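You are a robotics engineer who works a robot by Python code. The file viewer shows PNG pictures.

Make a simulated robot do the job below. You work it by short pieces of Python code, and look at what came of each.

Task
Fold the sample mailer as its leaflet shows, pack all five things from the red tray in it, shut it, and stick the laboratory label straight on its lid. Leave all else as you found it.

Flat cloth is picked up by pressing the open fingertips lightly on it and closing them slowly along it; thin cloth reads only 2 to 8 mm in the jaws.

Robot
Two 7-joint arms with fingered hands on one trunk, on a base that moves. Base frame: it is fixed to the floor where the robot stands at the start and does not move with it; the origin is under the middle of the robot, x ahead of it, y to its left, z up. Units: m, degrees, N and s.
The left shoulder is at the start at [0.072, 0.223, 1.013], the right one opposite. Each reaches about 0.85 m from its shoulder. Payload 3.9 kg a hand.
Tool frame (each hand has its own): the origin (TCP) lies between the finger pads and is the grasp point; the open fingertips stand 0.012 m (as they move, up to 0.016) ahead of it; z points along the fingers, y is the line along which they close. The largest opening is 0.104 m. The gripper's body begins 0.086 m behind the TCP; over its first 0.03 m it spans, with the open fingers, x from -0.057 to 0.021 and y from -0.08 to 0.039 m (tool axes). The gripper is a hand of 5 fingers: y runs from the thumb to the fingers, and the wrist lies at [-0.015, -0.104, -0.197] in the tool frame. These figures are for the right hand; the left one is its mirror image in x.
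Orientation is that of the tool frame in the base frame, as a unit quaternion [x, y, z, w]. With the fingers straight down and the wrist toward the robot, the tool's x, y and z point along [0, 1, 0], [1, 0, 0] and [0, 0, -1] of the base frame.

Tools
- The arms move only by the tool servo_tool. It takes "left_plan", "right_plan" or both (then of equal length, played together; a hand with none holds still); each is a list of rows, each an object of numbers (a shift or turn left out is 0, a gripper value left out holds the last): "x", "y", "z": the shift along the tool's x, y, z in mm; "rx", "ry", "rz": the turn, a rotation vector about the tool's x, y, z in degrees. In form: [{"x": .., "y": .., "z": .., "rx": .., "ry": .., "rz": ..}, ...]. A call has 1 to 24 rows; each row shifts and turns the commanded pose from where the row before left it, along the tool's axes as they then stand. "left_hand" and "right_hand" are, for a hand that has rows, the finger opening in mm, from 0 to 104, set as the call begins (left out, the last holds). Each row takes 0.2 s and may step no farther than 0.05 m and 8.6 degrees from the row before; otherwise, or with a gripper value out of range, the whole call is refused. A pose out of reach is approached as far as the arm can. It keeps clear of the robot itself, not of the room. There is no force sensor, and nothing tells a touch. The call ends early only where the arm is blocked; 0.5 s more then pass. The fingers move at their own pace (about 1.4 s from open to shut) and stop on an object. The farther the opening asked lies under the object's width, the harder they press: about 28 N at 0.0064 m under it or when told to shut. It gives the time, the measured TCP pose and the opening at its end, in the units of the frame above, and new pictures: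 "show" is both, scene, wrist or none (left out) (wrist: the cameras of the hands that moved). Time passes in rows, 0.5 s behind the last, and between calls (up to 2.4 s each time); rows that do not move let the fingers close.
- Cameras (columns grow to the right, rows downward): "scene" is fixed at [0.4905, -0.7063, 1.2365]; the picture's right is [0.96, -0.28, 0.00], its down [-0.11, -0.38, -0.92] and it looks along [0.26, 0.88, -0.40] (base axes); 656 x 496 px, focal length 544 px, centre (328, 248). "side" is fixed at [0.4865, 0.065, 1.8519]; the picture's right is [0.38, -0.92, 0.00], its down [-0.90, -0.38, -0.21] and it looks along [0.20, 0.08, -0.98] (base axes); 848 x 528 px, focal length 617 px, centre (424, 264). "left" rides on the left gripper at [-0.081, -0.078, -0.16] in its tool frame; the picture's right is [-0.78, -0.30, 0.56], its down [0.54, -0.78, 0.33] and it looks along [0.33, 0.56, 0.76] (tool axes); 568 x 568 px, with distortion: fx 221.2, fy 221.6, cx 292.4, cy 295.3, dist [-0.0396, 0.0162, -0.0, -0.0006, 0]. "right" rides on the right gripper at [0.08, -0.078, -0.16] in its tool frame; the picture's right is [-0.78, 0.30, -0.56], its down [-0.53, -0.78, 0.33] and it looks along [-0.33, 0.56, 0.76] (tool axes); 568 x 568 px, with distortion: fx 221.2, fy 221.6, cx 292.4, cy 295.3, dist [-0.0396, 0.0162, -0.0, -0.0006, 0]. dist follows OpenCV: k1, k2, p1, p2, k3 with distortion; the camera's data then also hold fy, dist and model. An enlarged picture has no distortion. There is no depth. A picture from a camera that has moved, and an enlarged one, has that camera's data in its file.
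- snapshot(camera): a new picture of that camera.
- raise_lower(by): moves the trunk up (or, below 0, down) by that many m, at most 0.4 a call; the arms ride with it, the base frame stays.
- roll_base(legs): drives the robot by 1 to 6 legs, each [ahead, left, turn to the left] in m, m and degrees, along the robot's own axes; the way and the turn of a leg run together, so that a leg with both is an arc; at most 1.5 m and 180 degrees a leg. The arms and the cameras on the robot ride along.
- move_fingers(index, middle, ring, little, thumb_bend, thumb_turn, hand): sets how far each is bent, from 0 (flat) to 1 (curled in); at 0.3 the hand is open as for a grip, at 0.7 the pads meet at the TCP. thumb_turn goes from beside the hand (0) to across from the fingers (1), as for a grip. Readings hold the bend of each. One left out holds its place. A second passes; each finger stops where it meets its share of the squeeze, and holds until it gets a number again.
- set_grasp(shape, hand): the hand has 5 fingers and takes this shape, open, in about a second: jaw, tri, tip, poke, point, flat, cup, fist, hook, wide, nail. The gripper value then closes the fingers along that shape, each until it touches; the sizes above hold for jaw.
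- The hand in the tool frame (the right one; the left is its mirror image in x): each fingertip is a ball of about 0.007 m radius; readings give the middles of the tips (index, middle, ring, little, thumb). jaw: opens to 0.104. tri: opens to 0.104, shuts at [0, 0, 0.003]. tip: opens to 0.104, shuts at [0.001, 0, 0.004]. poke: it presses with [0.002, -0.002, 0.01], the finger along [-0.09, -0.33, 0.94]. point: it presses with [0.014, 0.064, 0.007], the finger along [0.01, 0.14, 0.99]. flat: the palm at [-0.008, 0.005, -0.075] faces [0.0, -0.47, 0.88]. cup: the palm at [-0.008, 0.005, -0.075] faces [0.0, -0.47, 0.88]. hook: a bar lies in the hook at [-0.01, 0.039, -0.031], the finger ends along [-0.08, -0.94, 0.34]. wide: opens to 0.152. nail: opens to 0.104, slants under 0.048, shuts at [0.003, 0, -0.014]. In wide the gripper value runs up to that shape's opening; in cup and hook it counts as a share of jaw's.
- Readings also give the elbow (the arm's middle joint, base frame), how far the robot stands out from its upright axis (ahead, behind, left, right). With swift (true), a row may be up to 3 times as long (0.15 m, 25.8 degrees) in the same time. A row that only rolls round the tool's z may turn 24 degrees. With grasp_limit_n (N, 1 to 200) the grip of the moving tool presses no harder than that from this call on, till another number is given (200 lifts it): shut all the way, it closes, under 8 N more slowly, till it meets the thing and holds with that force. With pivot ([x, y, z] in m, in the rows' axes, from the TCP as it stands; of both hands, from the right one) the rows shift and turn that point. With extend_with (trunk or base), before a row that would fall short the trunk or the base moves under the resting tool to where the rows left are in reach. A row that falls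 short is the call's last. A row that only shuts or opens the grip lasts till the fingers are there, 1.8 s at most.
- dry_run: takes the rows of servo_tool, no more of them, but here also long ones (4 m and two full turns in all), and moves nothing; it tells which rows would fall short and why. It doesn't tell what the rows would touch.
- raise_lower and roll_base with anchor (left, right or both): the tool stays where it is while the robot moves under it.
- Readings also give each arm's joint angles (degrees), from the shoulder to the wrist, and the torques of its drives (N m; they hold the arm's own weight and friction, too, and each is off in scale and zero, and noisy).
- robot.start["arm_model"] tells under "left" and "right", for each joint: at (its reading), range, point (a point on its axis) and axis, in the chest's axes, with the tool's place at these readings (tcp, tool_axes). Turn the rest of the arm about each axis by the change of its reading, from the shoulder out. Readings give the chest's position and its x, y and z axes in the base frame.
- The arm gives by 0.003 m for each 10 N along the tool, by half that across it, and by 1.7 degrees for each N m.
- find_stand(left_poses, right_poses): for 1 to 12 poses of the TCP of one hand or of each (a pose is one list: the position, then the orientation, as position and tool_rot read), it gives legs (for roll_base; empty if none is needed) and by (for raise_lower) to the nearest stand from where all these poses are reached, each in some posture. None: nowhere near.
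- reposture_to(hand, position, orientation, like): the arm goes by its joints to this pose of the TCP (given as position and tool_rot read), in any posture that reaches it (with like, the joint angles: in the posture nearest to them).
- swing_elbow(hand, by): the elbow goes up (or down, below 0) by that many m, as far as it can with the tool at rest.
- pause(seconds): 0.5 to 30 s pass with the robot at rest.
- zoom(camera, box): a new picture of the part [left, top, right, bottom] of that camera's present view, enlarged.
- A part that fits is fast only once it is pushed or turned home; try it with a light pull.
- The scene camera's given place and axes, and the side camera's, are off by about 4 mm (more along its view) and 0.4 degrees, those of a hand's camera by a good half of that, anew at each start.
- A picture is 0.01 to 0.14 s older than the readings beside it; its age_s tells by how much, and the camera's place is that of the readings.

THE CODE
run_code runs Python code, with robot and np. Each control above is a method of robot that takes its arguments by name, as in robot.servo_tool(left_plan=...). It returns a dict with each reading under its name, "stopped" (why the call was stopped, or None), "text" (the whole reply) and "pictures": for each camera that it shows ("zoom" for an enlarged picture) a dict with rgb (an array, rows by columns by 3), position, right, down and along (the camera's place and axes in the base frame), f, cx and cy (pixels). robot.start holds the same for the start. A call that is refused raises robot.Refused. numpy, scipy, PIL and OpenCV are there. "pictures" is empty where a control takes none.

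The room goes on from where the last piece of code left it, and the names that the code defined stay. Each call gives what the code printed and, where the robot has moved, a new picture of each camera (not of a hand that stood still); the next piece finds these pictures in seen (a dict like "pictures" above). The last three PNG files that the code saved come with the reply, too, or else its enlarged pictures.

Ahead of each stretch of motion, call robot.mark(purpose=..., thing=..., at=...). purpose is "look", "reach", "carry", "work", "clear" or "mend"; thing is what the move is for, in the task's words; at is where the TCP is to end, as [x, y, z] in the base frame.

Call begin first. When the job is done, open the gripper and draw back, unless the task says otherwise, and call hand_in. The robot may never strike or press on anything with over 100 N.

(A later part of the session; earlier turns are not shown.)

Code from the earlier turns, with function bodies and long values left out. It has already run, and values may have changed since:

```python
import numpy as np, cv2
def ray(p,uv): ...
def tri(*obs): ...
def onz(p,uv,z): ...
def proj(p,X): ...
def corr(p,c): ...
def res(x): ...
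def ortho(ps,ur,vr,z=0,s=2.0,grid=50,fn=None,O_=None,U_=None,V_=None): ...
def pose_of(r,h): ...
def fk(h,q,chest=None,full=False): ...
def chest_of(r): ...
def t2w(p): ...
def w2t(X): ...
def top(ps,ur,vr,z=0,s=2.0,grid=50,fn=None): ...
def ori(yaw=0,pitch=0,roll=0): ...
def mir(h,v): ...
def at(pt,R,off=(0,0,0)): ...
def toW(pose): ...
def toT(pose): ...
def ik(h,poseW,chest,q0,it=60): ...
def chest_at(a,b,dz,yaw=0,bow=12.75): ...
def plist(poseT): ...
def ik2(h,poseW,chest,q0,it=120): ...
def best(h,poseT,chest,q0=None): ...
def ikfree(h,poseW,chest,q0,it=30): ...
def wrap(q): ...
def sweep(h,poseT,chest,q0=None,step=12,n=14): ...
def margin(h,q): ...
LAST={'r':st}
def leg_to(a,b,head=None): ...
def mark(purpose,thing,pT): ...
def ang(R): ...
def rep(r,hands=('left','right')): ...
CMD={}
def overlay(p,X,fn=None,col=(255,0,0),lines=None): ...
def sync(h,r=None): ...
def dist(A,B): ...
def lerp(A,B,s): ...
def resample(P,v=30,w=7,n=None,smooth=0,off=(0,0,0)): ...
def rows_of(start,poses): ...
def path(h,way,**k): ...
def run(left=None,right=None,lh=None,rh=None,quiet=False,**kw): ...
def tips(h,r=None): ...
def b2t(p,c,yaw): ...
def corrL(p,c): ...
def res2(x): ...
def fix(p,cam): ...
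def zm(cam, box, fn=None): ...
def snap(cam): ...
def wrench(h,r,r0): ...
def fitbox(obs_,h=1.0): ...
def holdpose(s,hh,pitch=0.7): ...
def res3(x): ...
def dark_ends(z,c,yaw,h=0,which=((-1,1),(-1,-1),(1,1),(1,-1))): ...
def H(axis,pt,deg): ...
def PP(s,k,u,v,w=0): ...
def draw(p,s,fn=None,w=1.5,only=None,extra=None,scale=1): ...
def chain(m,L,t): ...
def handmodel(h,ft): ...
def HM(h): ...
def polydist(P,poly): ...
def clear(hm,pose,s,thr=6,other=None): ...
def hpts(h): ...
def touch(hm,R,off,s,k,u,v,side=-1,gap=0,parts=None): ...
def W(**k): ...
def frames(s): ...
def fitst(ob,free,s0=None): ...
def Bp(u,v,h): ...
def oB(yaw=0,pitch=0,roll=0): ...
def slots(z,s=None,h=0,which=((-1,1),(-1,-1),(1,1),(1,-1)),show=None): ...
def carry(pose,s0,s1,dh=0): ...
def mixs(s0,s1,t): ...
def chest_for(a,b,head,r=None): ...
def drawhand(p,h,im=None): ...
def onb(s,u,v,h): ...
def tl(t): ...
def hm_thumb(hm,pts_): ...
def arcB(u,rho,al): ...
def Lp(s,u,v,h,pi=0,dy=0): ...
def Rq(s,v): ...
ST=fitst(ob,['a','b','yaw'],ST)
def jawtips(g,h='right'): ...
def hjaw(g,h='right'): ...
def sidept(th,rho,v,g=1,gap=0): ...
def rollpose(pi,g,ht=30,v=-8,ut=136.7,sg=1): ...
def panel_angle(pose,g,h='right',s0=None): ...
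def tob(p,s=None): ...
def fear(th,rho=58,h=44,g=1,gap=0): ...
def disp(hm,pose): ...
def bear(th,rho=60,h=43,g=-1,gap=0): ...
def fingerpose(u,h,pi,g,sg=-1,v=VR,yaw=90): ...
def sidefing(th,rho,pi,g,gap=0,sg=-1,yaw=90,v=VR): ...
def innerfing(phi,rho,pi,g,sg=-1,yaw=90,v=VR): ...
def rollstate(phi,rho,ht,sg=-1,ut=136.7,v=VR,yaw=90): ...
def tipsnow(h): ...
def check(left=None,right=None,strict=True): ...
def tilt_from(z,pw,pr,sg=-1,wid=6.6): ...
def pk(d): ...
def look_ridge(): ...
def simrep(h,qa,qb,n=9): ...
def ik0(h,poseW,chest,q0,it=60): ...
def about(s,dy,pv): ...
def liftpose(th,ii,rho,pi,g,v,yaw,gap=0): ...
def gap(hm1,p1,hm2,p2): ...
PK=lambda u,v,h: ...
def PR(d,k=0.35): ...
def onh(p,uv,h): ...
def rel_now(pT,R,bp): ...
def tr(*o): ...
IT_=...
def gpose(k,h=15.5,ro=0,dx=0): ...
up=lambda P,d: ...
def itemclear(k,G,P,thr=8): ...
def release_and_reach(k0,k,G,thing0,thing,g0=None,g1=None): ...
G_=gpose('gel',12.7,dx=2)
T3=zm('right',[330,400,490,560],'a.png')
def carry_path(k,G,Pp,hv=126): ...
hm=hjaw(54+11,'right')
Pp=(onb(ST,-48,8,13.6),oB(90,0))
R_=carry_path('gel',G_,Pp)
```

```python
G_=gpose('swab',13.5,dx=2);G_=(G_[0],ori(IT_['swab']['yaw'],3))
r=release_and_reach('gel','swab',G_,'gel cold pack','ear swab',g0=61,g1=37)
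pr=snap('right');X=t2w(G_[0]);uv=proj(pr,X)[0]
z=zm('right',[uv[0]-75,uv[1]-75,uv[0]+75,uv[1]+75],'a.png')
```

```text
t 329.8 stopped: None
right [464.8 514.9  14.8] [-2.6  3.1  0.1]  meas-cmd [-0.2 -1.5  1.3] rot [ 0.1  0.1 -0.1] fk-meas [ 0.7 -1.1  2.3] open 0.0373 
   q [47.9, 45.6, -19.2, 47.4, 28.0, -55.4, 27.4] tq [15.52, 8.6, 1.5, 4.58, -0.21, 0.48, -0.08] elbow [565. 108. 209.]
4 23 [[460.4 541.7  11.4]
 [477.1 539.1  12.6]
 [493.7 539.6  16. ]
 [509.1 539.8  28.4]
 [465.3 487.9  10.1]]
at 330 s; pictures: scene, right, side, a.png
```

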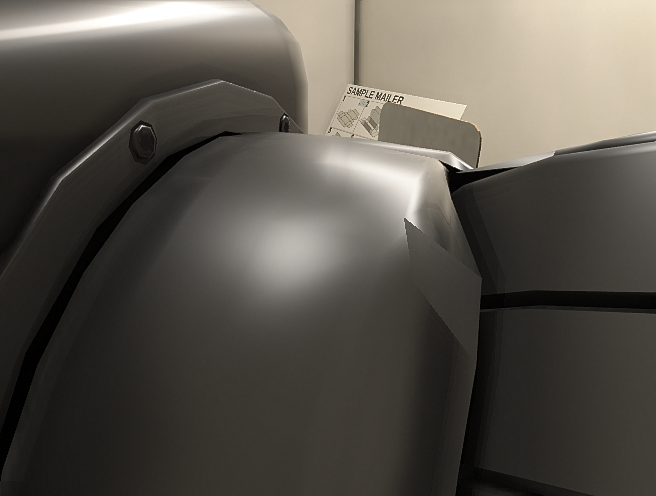

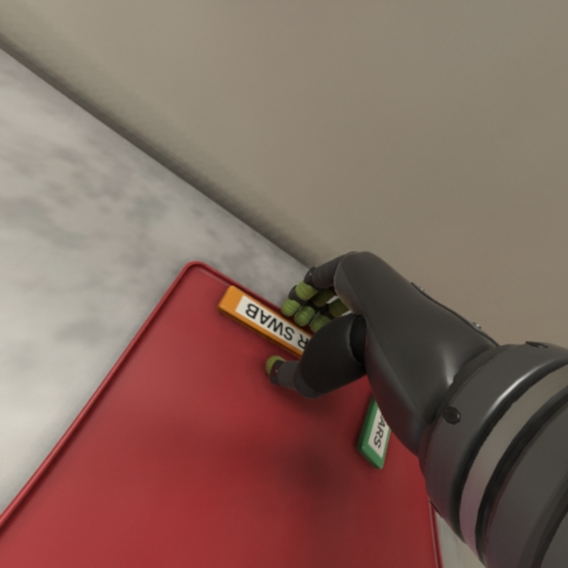

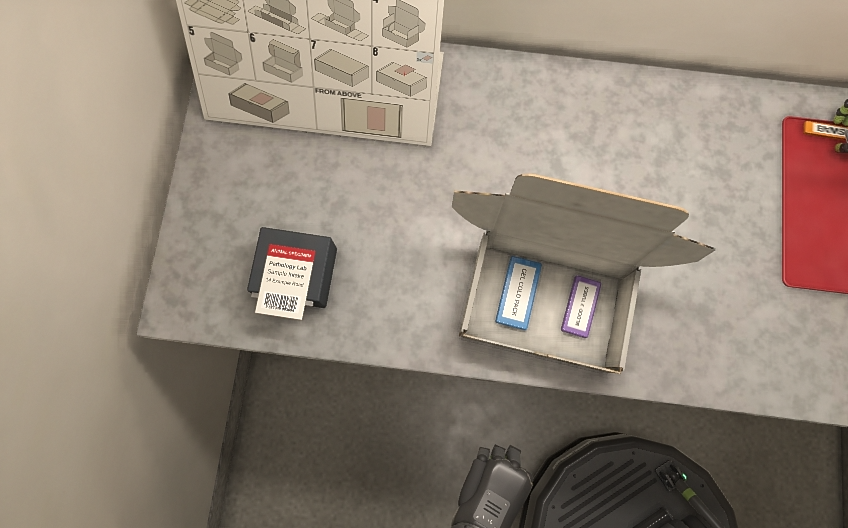

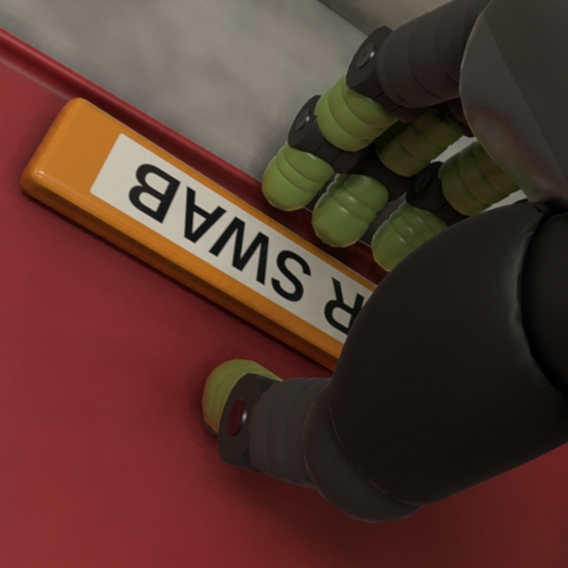

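```python
T4=zm('right',[330,380,430,480]);top([T4],(540,660),(420,540),z=13.5,s=5,fn='b.png')
r=run(right=[G_],rh=0,grasp_limit_n=12)
print(np.round(tips('right'),1))
pr=snap('right');z=zm('right',[uv[0]-75,uv[1]-75,uv[0]+75,uv[1]+75],'a.png')
zs=zm('side',[460,220,660,390]);s_=ST
top([zs],(-190,110),(20,250),z=16,s=3,fn='c.png')
Gm=(toT(pose_of(r,'right'))[0],G_[1])
Pp=(onb(ST,62,7,16+Gm[0][2]-0.3),oB(90,3))
R_=carry_path('swab',G_,Pp);hm=hjaw(23+11,'right');print(len(R_))
for P in R_[-12:]: print(np.round(tob(P[0])),clear(hm,P,ST,10),itemclear('swab',Gm,P))
check(right=R_)
```

```text
t 331.4 stopped: None
right [464.2 514.5  15. ] [-2.5  3.1  0.1]  meas-cmd [-0.8 -1.8  1.5] rot [0.1 0.1 0. ] fk-meas [ 0.6 -0.7  2.7] open 0.0248 
   q [47.9, 45.6, -19.2, 47.5, 28.0, -55.4, 27.4] tq [15.96, 9.18, 1.58, 3.58, -0.13, 0.57, -0.16] elbow [565. 108. 209.]
[[459.2 535.7  13. ]
 [477.1 532.2  11.7]
 [491.6 528.8  16.6]
 [508.2 531.3  27.2]
 [462.9 500.9  12.3]]
23
[272.  90. 123.] [] []
[251.  50. 126.] [] []
[230.  10. 128.] [] []
[201. -14. 129.] [] []
[161. -10. 126.] [] []
[120.  -4. 122.] [] []
[ 82.   2. 117.] [] []
[66.  6. 97.] [] []
[62.  7. 72.] [] []
[62.  7. 51.] [] ['B:item 7']
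[62.  7. 37.] [] ['B:item 7']
[62.  7. 31.] [] ['B:item 7']
at 331 s; pictures: scene, right, side, b.png, a.png, c.png
```

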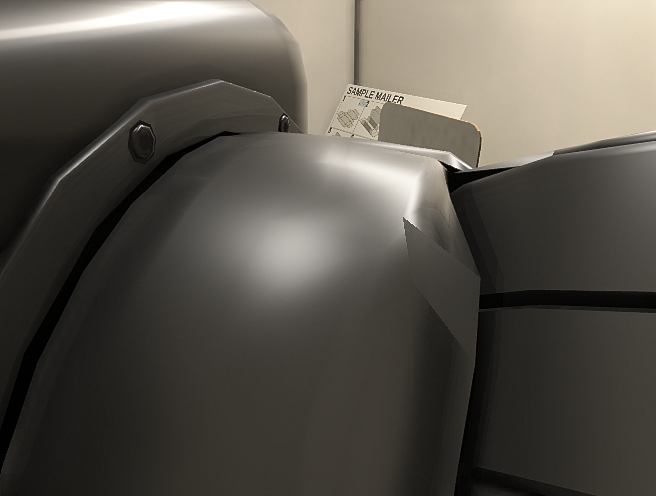

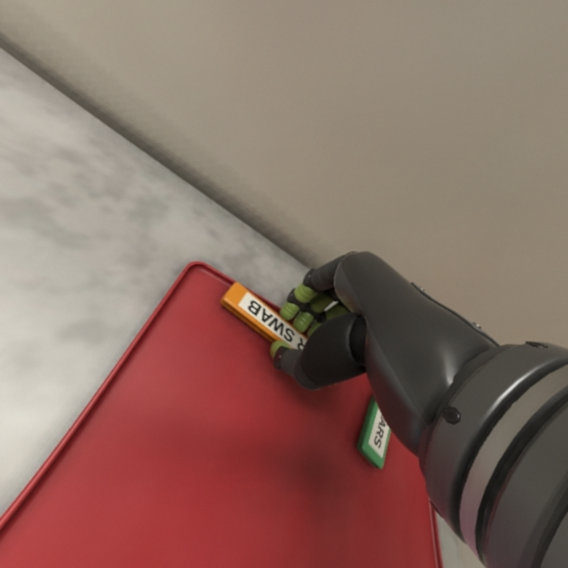

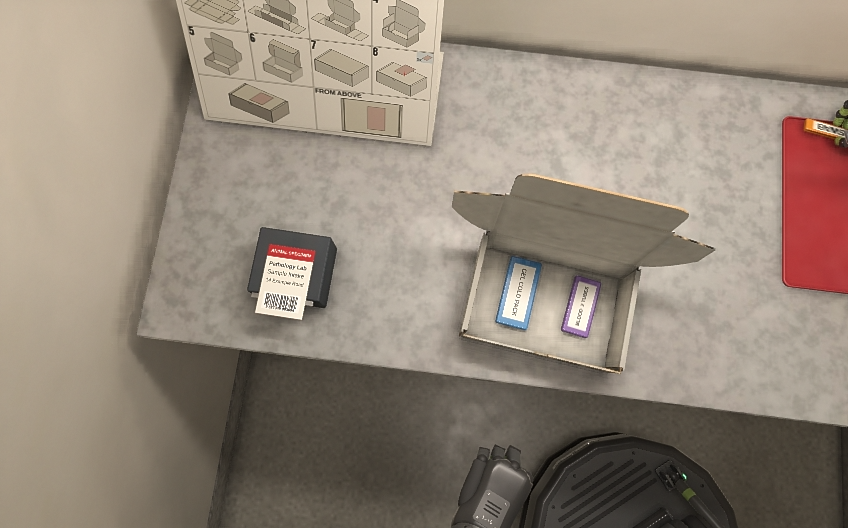

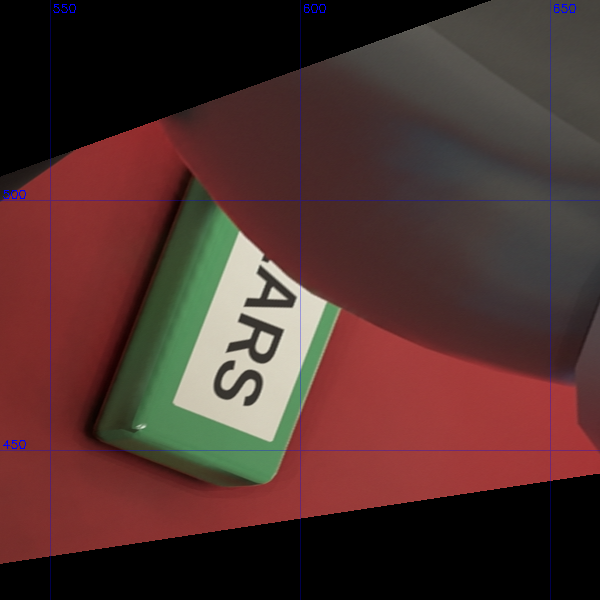

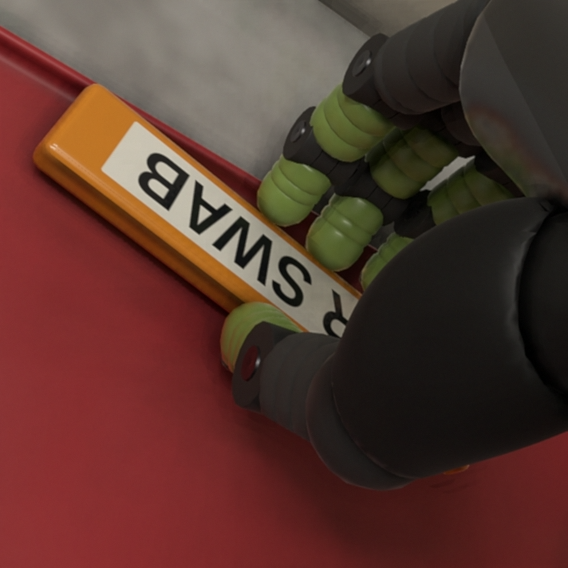

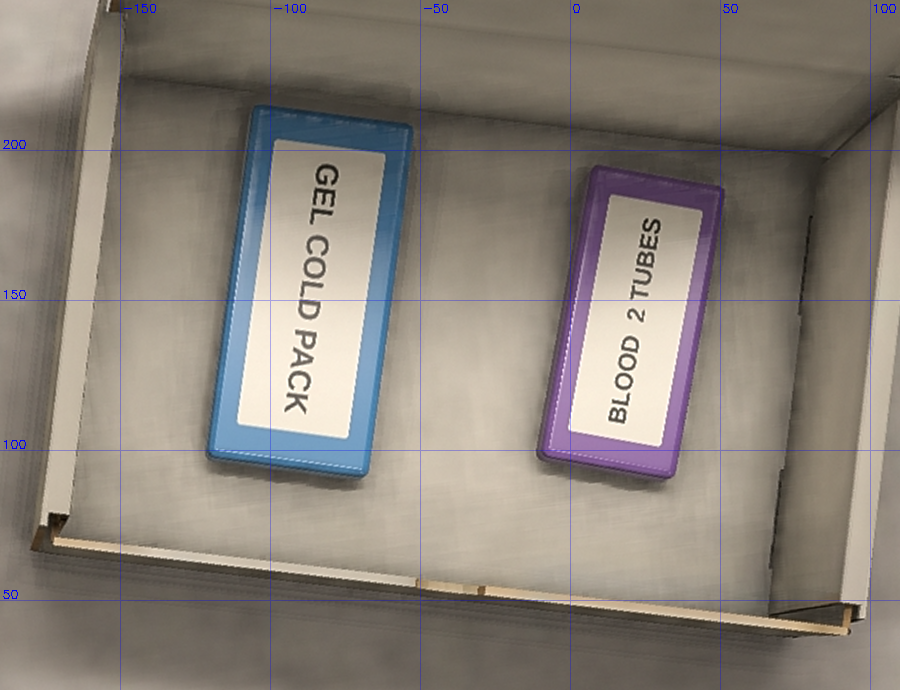

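```python
A_,B_=onh(z,(101,168),13),onh(z,(137,123),13);C_,D_=onh(z,(300,323),13),onh(z,(358,300),13)
print(A_,B_,C_,D_,np.degrees(np.arctan2(C_[1]-A_[1],C_[0]-A_[0])),np.degrees(np.arctan2(D_[1]-B_[1],D_[0]-B_[0])))
```

```text
[414.7 519.7  13. ] [417.8 534.   13. ] [471.2 509.5  13. ] [485.4 522.2  13. ] -10.23343877305278 -9.901572094190023
at 331 s; pictures: none, as the robot has not moved
```

```python
IT_['swab'].update(p=(466.5,518),yaw=-10)
def place_pose(k,Gm,u,v,h,R):
    off=Gm[1].T@(np.array([*IT_[k]['p'],0.])-Gm[0])
    return at(onb(ST,u,v,h),R,off)
Pp=place_pose('swab',Gm,61,10,16,oB(93.5,3));print(np.round(tob(Pp[0]),1))
R_=carry_path('swab',G_,Pp);print(len(R_))
for P in R_[-12:]: print(np.round(tob(P[0])),clear(hm,P,ST,10),itemclear('swab',Gm,P))
check(right=R_)
mark('carry','ear swab',Pp[0])
r=run(right=R_)
print(np.round([tob(p) for p in tips('right')],1))
```

```text
[64.7  8.  31. ]
23
[275.  96. 123.] [] []
[254.  56. 126.] [] []
[232.  15. 128.] [] []
[206. -13. 129.] [] []
[166. -10. 126.] [] []
[125.  -4. 122.] [] []
[ 86.   2. 118.] [] []
[68.  6. 98.] [] []
[65.  8. 73.] [] ['B:item 8']
[65.  8. 51.] [] ['B:item 7']
[65.  8. 37.] [] ['B:item 6']
[65.  8. 31.] [] ['B:item 6']
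t 337.3 stopped: None
right [ 20.6 134.3  30.1] [86.2  2.9 -0.2]  meas-cmd [-3.5 -1.2 -0.9] rot [ 0.2 -0.2 -0.2] fk-meas [ 1.8 -1.2  3.2] open 0.0147 
   q [48.9, 19.8, -45.4, 84.2, 49.7, -66.1, -7.5] tq [17.56, 0.52, 2.73, 4.16, 0.15, 0.48, -0.1] elbow [427.  72. 157.]
[[47.4 -0.5 28.5]
 [52.5 16.6 27.8]
 [47.6 32.8 30.8]
 [44.5 48.2 42. ]
 [61.8  5.7 32.3]]
at 338 s; pictures: scene, right, side
```

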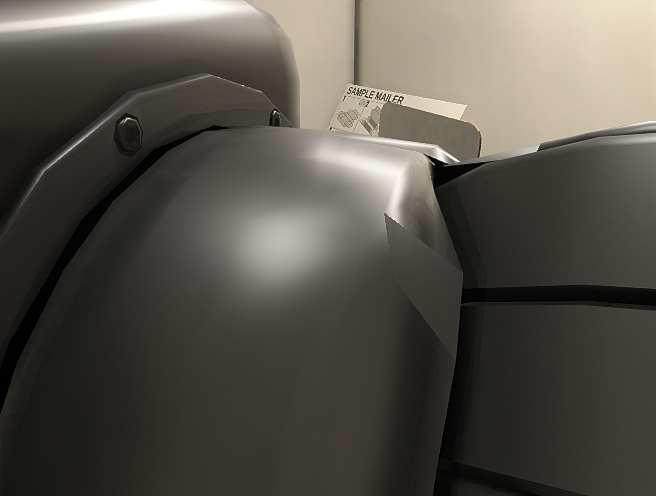

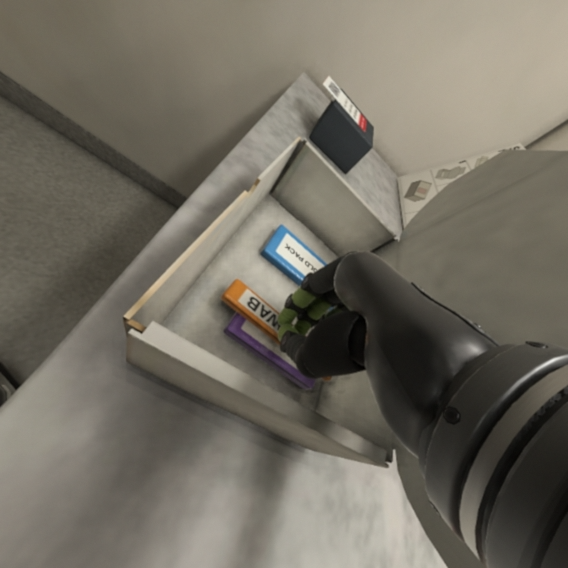

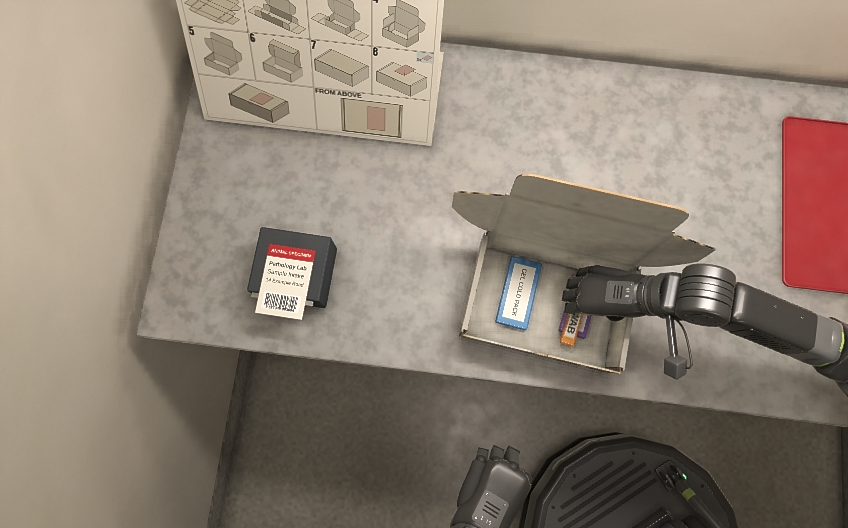

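```python
z=zm('right',[205,255,355,405],'a.png')
zs=zm('side',[530,260,650,370],'b.png')
print(r['right_fingertips'],r['right_bend'])
```

```text
[[0.0061, 0.0142, 0.0023], [-0.0107, 0.0081, 0.0027], [-0.0272, 0.0122, 0.0], [-0.0428, 0.015, -0.011], [0.0007, -0.0003, -0.0022]] [0.67, 0.7, 0.67, 0.66, 0.78, 1.0]
at 340 s; pictures: a.png, b.png
```

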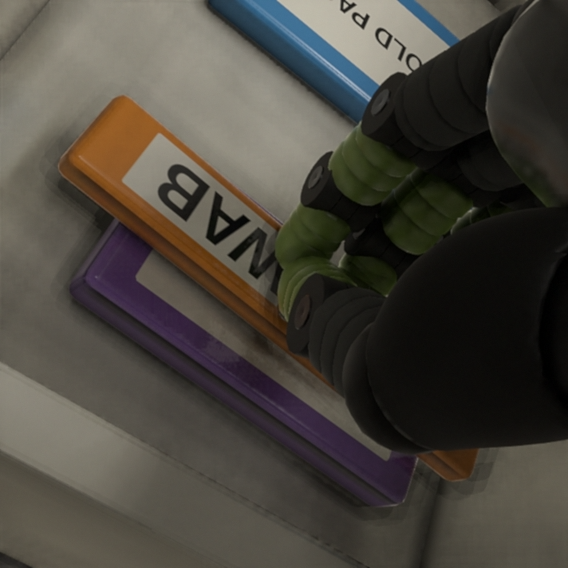

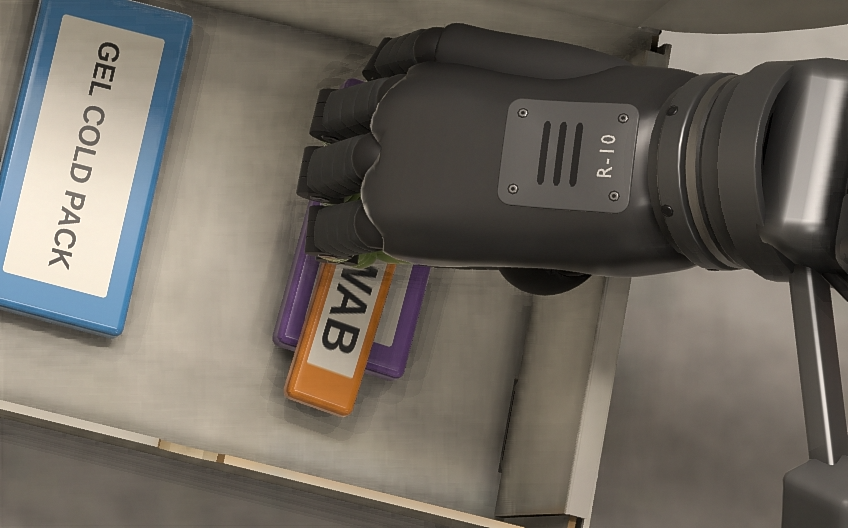

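```python
IT_['smears'].update(p=(599,486),H=12,L=88)
c=chest_of(LAST['r']);q0=np.array(LAST['r']['right_joint angles'])
for ro in(-10,-14,-18,-22):
    for dx in(2,8):
        for dy in(0,-6):
            I=IT_['smears'];R=ori(I['yaw']+dy,0,ro);ax=ori(I['yaw'])[:,0]
            G=at(np.array([*I['p'],7.0])+ax*dx,R,(0,0,3.5))
            print(ro,dx,dy,best('right',G,c,q0)[:2])
```

```text
-10 2 0 (-99, array([  69.,   53.,  -23.,    2.,   81.,  -72., -102.]))
-10 2 -6 (-99, array([ 68.,  53., -22.,   2.,  80., -67., -96.]))
-10 8 0 (-99, array([  68.,   53.,  -23.,    2.,   81.,  -71., -102.]))
-10 8 -6 (-99, array([ 67.,  53., -22.,   2.,  80., -66., -96.]))
-14 2 0 (-99, array([  67.,   53.,  -22.,    2.,   82.,  -67., -104.]))
-14 2 -6 (11, array([ 58.,  56., -22.,  13.,  86., -62., -92.]))
-14 8 0 (-99, array([  67.,   54.,  -21.,    2.,   82.,  -66., -104.]))
-14 8 -6 (22, array([ 50.,  58., -21.,  24.,  89., -61., -86.]))
-18 2 0 (17, array([ 53.,  57., -21.,  19.,  90., -62., -97.]))
-18 2 -6 (28, array([ 44.,  60., -20.,  31.,  90., -57., -84.]))
-18 8 0 (24, array([ 47.,  59., -20.,  27.,  92., -61., -93.]))
-18 8 -6 (33, array([ 40.,  61., -19.,  36.,  91., -56., -81.]))
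-22 2 0 (30, array([ 41.,  61., -18.,  33.,  93., -56., -92.]))
-22 2 -6 (37, array([ 36.,  62., -19.,  40.,  91., -51., -81.]))
-22 8 0 (35, array([ 38.,  62., -18.,  37.,  94., -55., -90.]))
-22 8 -6 (41, array([ 33.,  64., -18.,  43.,  92., -50., -79.]))
at 340 s; pictures: none, as the robot has not moved
```

```python
def reach_from_box(k,G,thing0,thing,g1):
    P=CMD['right'];b=tob(P[0])
    way=[up(P,14),(onb(ST,b[0],min(b[1],2),95),P[1]),(onb(ST,max(b[0]+25,90) if b[0]>0 else 60,-8,112),P[1])]
    ent=onb(ST,215,-15,114);mid=(G[0]+ent)/2;mid[2]=100
    A=path('right',way[:2],v=[10,28],smooth=0.3)
    B=resample([way[1],way[2],(ent,lerp(P,G,0.05)[1]),(mid,lerp(P,G,0.55)[1]),up(G,52),up(G,12),G],v=[36,44,46,44,20,6],smooth=0.55)
    hm2=hjaw(g1,'right')
    for X in B:
        c=clear(hm2,X,ST,8)
        if c and not c[0].startswith('table'): print(np.round(tob(X[0])),c)
    check(right=A+B)
    mark('clear',thing0,way[-1][0])
    run(right=A[:2],quiet=True)
    mark('reach',thing,G[0])
    r=run(right=A[2:]+B,rh=g1)
    print(len(A),len(B),np.round(tips('right'),1))
    return r
G_=gpose('biopsy',9.5,dx=2);print(best('right',G_,c,q0))
r=reach_from_box('biopsy',G_,'ear swab','biopsy case',48)
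pr=snap('right');X=t2w(G_[0]);uv=proj(pr,X)[0]
z=zm('right',[uv[0]-60,uv[1]-60,uv[0]+60,uv[1]+60],'a.png')
zs=zm('side',[460,220,660,390]);top([zs],(-190,110),(20,250),z=20,s=3,fn='c.png');
```

```text
(16, array([  28.,   92.,  -62.,   68.,  148.,  -68., -115.]), array([745.,  34., 362.]))
t 347.8 stopped: None
right [628.5 250.4  11.6] [ 1.055e+02  1.000e-01 -1.000e-01]  meas-cmd [ 1.9 -0.6  2.1] rot [ 0.1  0.1 -0. ] fk-meas [-0.1 -2.2  1.2] open 0.0477 
   q [19.6, 93.6, -54.6, 69.0, 149.6, -67.6, -115.9] tq [6.14, 14.8, 2.16, -1.85, 0.29, -0.07, -0.17] elbow [745.  37. 372.]
4 19 [[599.3 236.7   7.8]
 [595.5 252.7   8. ]
 [591.6 267.9  11.4]
 [584.  282.9  24.2]
 [659.5 259.5   9.3]]
at 348 s; pictures: scene, right, side, a.png, c.png
```

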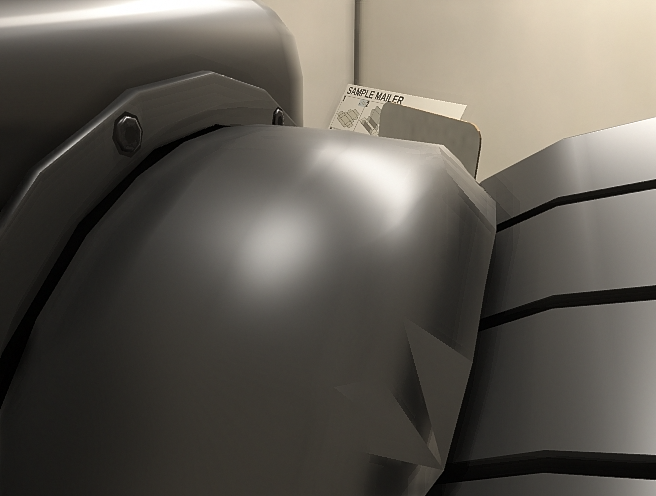

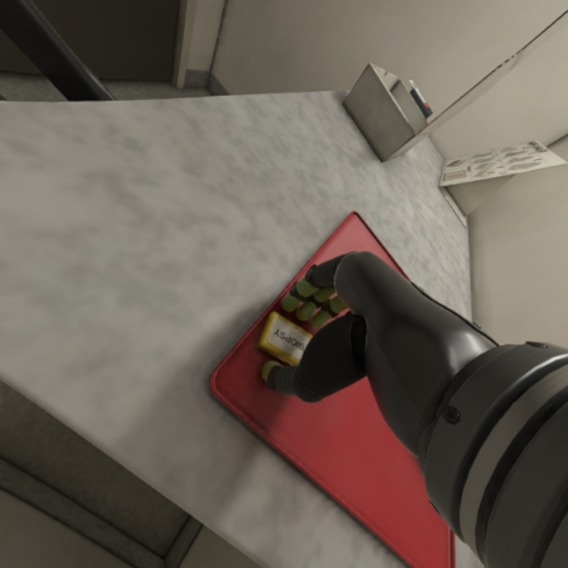

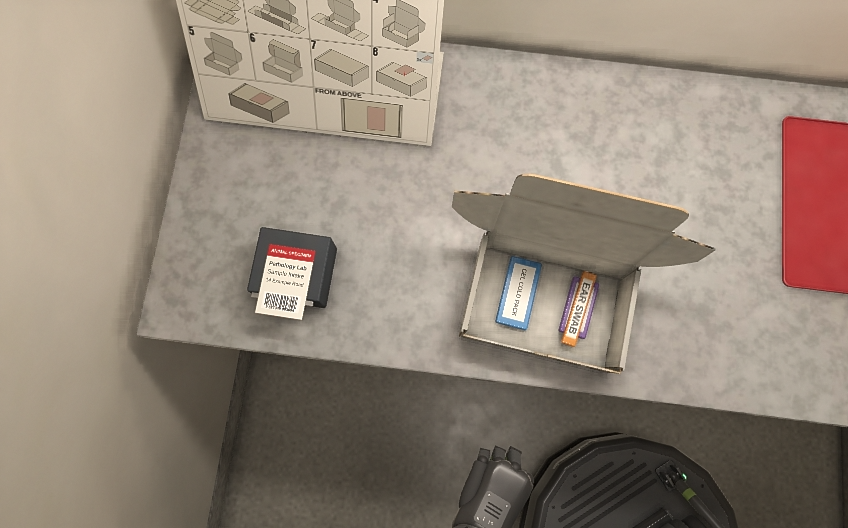

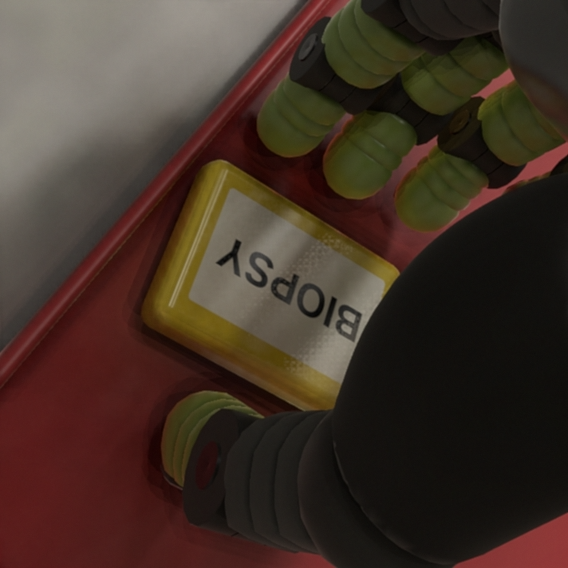

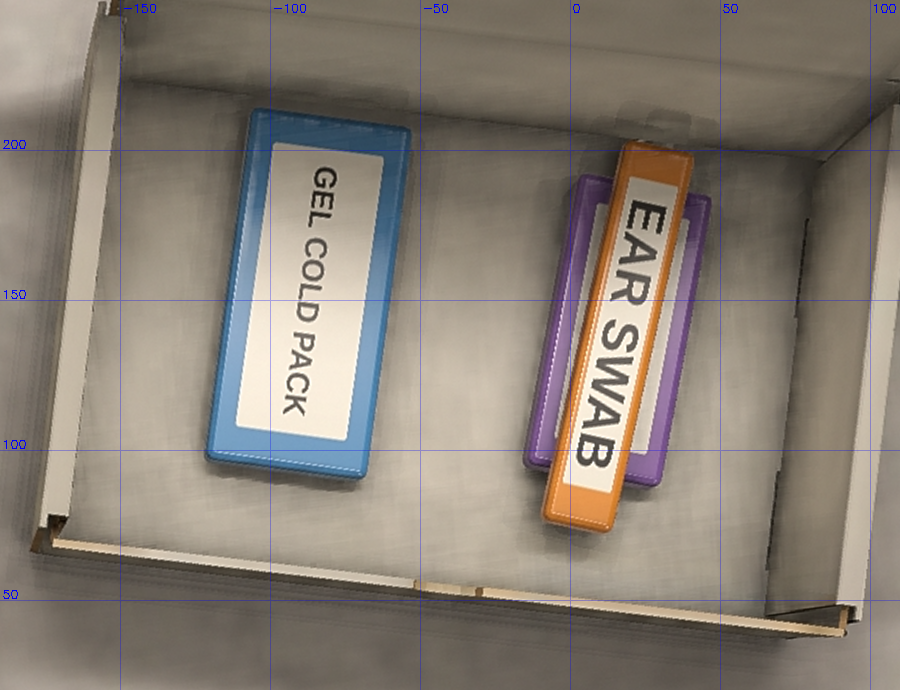

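```python
r=run(right=[G_],rh=0,grasp_limit_n=10)
print(np.round(tips('right'),1))
Gm=(toT(pose_of(r,'right'))[0],G_[1])
tp=tips('right');sep=np.array(r['right_fingertips'])*1000;print(sep[0,1]-sep[4,1]-14)
Pp=(onb(ST,-47,-35,15+Gm[0][2]-0.5),oB(90,0))
R_=carry_path('biopsy',G_,Pp);hm=hjaw(33+11,'right');print(len(R_))
for P in R_[-10:]: print(np.round(tob(P[0])),clear(hm,P,ST,10),itemclear('biopsy',Gm,P))
check(right=R_)
if 28<sep[0,1]-sep[4,1]-14<36:
    mark('carry','biopsy case',Pp[0])
    r=run(right=R_)
    print(np.round([tob(p) for p in tips('right')],1))
```

```text
t 348.5 stopped: None
right [628.4 250.9  11.9] [ 1.054e+02  1.000e-01 -0.000e+00]  meas-cmd [ 1.8 -0.2  2.4] rot [-0.   0.1 -0.1] fk-meas [ 0.2 -2.6  0.5] open 0.0363 
   q [19.6, 93.6, -54.6, 69.0, 149.5, -67.6, -115.9] tq [5.6, 15.39, 2.26, -1.1, 0.2, 0.1, -0.09] elbow [744.  33. 368.]
[[605.8 238.9   8.1]
 [603.4 255.2   8.2]
 [599.8 270.7  12.2]
 [595.1 286.2  24.7]
 [654.2 258.2   8.8]]
37.8
25
[121. -24. 126.] [] []
[ 80. -27. 124.] [] []
[ 40. -30. 122.] [] []
[ -1. -32. 120.] [] []
[-34. -35. 113.] [] []
[-44. -35.  90.] [] []
[-47. -35.  66.] [] []
[-47. -35.  45.] [] []
[-47. -35.  32.] [] []
[-47. -35.  26.] [] []
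at 349 s; pictures: scene, right, side
```

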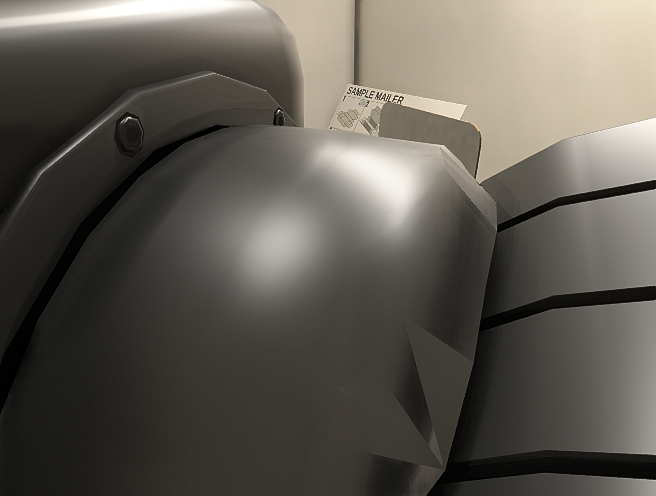

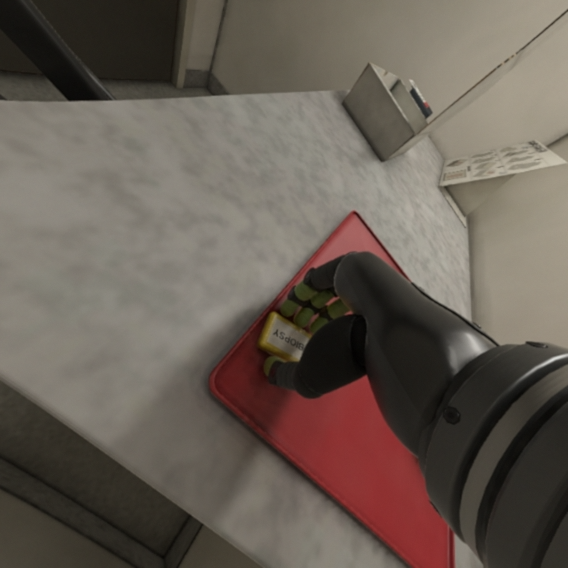

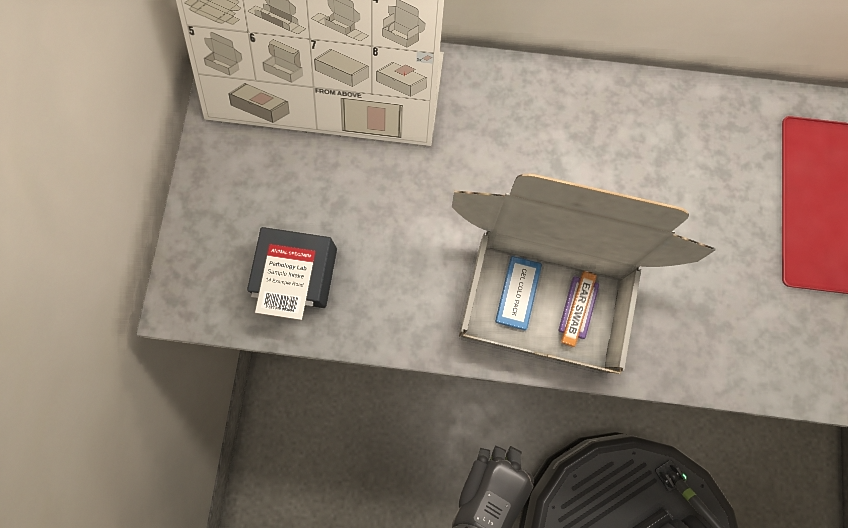

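```python
z=zm('right',[uv[0]-60,uv[1]-60,uv[0]+60,uv[1]+60],'a.png')
t=tipsnow('right');print(np.round(t,1),(t[0]-t[4])@G_[1][:,1]-14,(t[1]-t[4])@G_[1][:,1]-14)
```

```text
[[603.5 237.9   5.5]
 [600.8 254.2   5.5]
 [597.  270.8   9.5]
 [591.8 285.7  21.5]
 [651.6 257.8   6.5]] 37.62193898342204 35.90470795306195
at 349 s; pictures: scene, side, a.png
```

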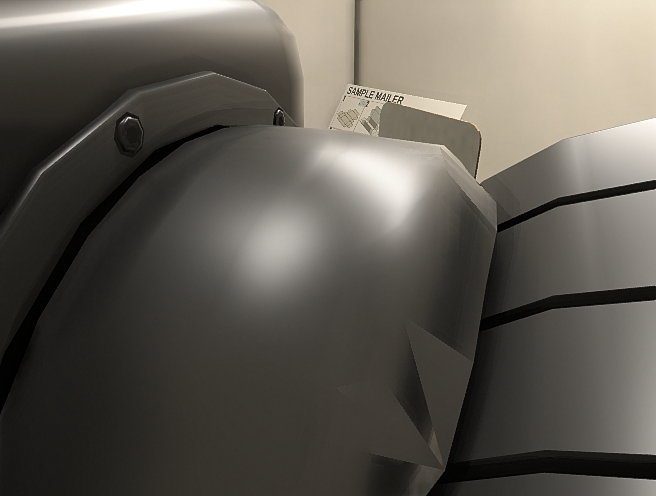

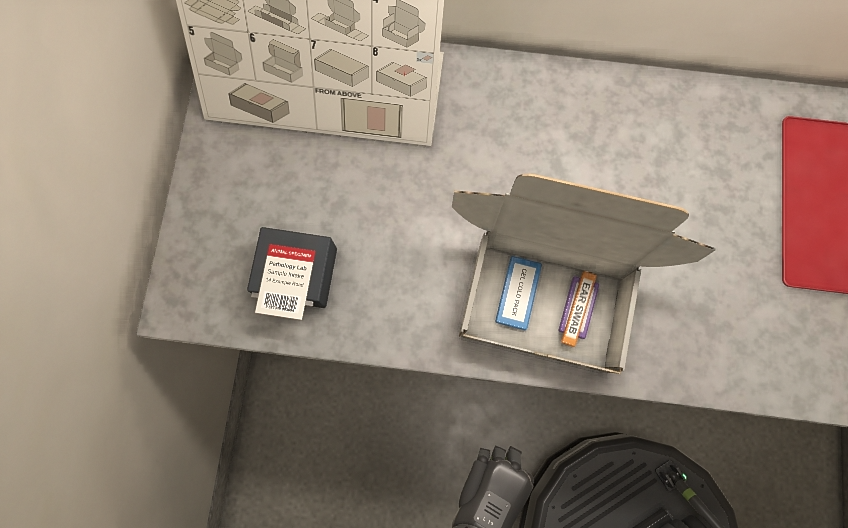

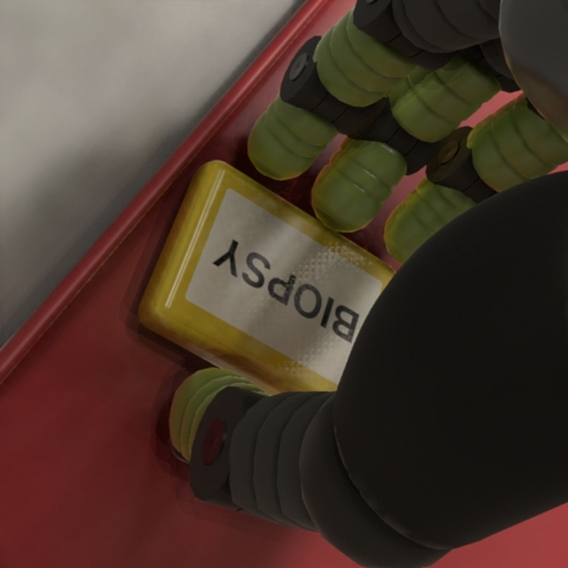

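```python
G_=gpose('biopsy',11.5,dx=2)
r=run(right=[G_]*4,rh=0,grasp_limit_n=15)
sep=np.array(r['right_fingertips'])*1000;print(sep[0,1]-sep[4,1]-14,sep[1,1]-sep[4,1]-14,np.round(tips('right'),1))
z=zm('right',[uv[0]-60,uv[1]-60,uv[0]+60,uv[1]+60],'a.png')
```

```text
t 349.5 stopped: None
right [627.  250.7  14. ] [105.5   0.   -0.3]  meas-cmd [ 0.4 -0.4  2.5] rot [ 0.2  0.1 -0. ] fk-meas [ 3.7 -0.9  0.3] open 0.0257 
   q [19.6, 93.8, -54.6, 69.1, 149.6, -67.6, -115.9] tq [5.73, 15.14, 2.49, -1.87, 0.66, -0.31, -0.13] elbow [745.  35. 371.]
31.1 29.200000000000003 [[608.8 239.2  10.3]
 [606.2 255.4   9.8]
 [603.9 273.4  14.4]
 [601.1 287.1  25.8]
 [650.8 256.4  10.2]]
at 350 s; pictures: scene, right, side, a.png
```

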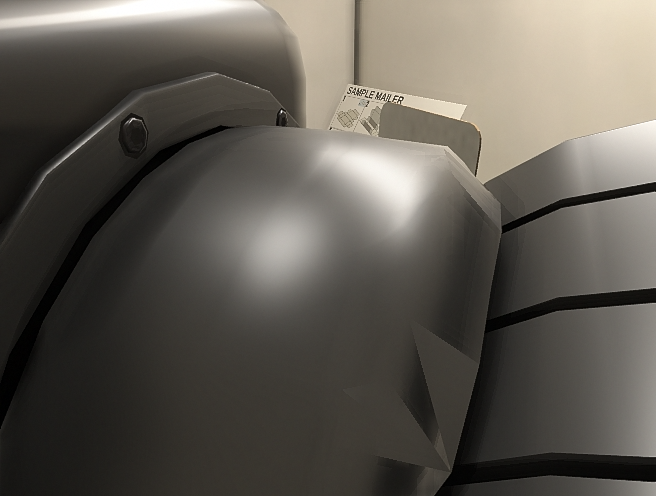

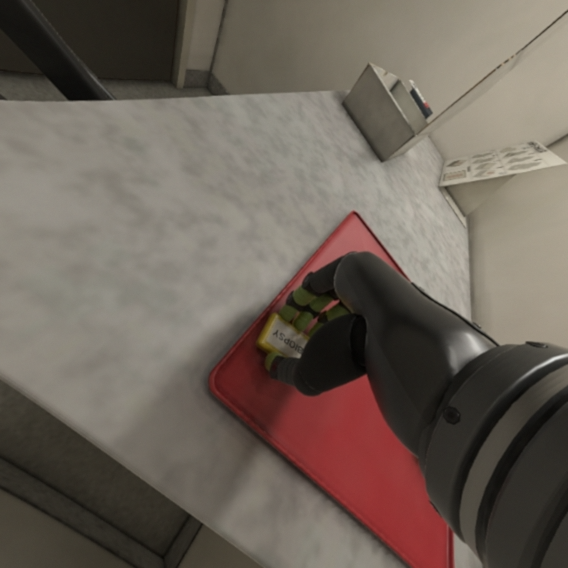

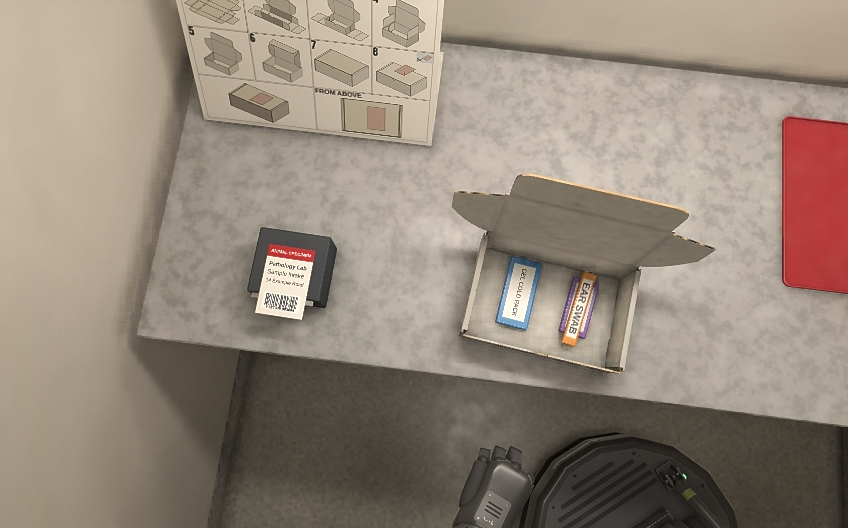

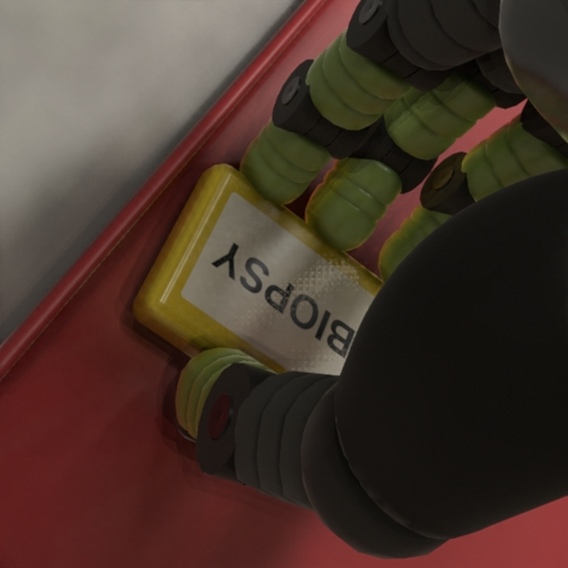

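```python
mark('mend','biopsy case',gpose('biopsy',8.7,dx=2)[0])
G_=gpose('biopsy',8.7,dx=2)
r=run(right=[CMD['right'],CMD['right'],G_],rh=37,quiet=True)
print(np.round(tips('right'),1))
r=run(right=[G_]*4,rh=0,grasp_limit_n=14)
sep=np.array(r['right_fingertips'])*1000;print(sep[0,1]-sep[4,1]-14,sep[1,1]-sep[4,1]-14,np.round(tips('right'),1))
z=zm('right',[uv[0]-60,uv[1]-60,uv[0]+60,uv[1]+60],'a.png')
```

```text
[[603.3 237.1   8.8]
 [599.9 254.3   8.9]
 [595.5 269.6  13.3]
 [592.2 285.   25.7]
 [655.  256.8   9.8]]
t 352.4 stopped: None
right [627.5 249.4  12.3] [ 1.053e+02  3.000e-01 -1.000e-01]  meas-cmd [ 1.  -1.7  3.6] rot [-0.   0.3 -0.2] fk-meas [0.5 1.1 0.4] open 0.0313 
   q [19.6, 93.4, -54.6, 68.8, 149.7, -67.7, -116.0] tq [5.05, 15.31, 1.75, -1.52, -0.05, 0.18, -0.19] elbow [746.  37. 367.]
31.799999999999997 30.5 [[607.5 237.3   8.6]
 [604.1 254.5   8.6]
 [601.  269.9  12.7]
 [597.8 286.4  24.7]
 [650.4 254.2  10.8]]
at 352 s; pictures: scene, right, side, a.png
```

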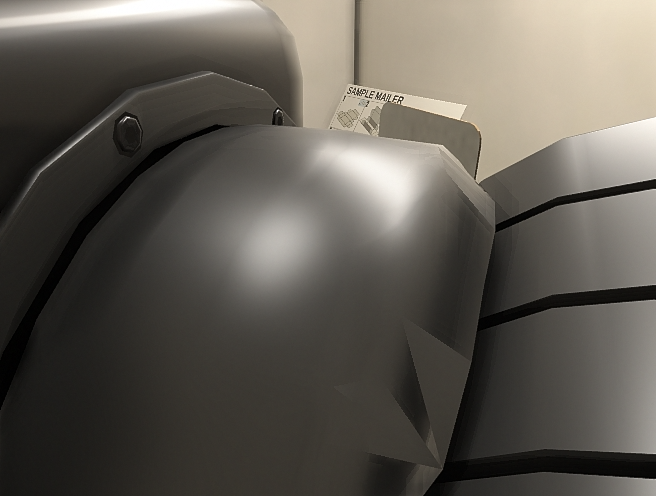

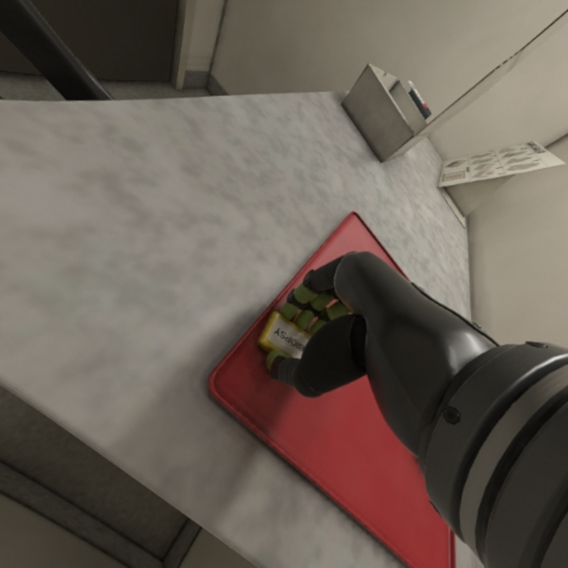

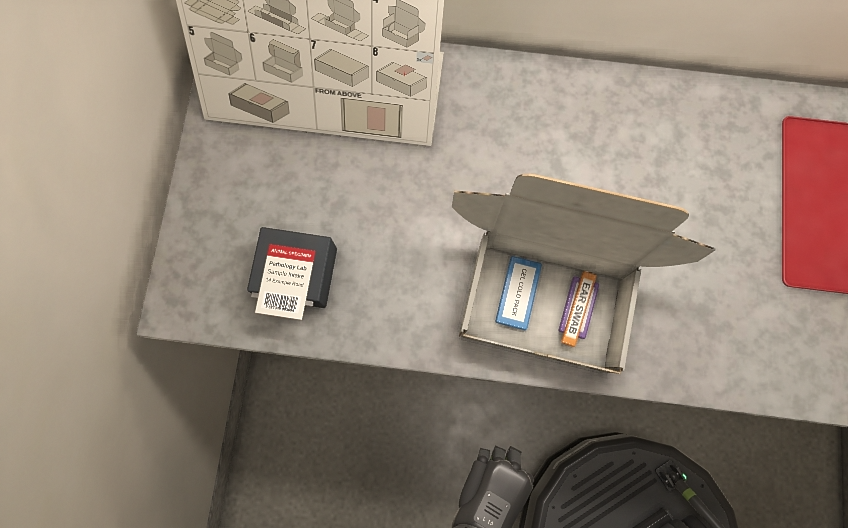

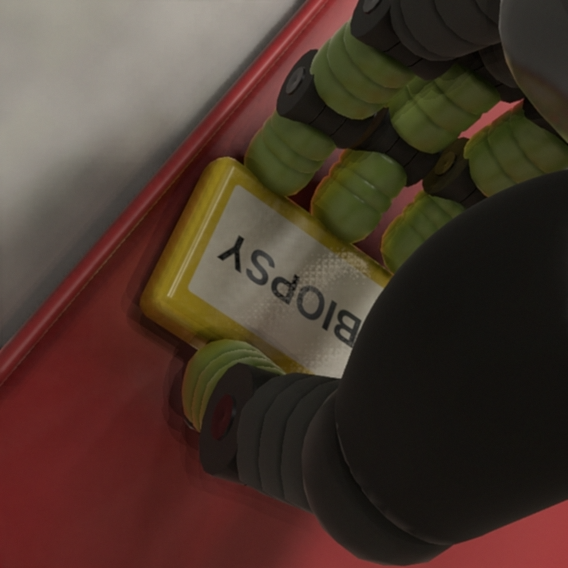

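```python
Pp=(onb(ST,-46,-35,26.3),oB(90,0))
def carry24(k,G,Pp):
    R_=carry_path(k,G,Pp)
    if len(R_)>24:
        S=[CMD['right']]+R_;i=np.linspace(0,len(S)-1,25)[1:]
        R2=[lerp(S[min(int(x),len(S)-2)],S[min(int(x),len(S)-2)+1],x-min(int(x),len(S)-2)) for x in i]
        d=np.array([dist(A,B) for A,B in zip([CMD['right']]+R2,R2)])
        if d[:,0].max()<49.5 and d[:,1].max()<8.5: return R2
    return R_
R_=carry24('biopsy',G_,Pp);print(len(R_))
check(right=R_)
mark('carry','biopsy case',Pp[0])
r=run(right=R_)
print(np.round([tob(p) for p in tips('right')],1))
z=zm('right',[uv[0]-60,uv[1]-60,uv[0]+60,uv[1]+60],'a.png')
```

```text
24
t 358.5 stopped: None
right [-92.4 105.7  25.6] [83.   0.2 -0.2]  meas-cmd [-1.3 -0.7 -0.7] rot [0.3 0.2 0. ] fk-meas [ 1.6 -1.2  1.9] open 0.0304 
   q [65.8, 4.2, -65.4, 57.7, 54.2, -55.5, 2.2] tq [20.63, -1.72, 3.36, 3.75, 0.03, 0.71, -0.07] elbow [314.  63. 221.]
[[-69.8 -42.2  21.9]
 [-68.5 -24.5  23.2]
 [-66.9  -8.5  25.8]
 [-66.2   7.7  38.1]
 [-24.5 -37.6  23.2]]
at 358 s; pictures: scene, right, side, a.png
```

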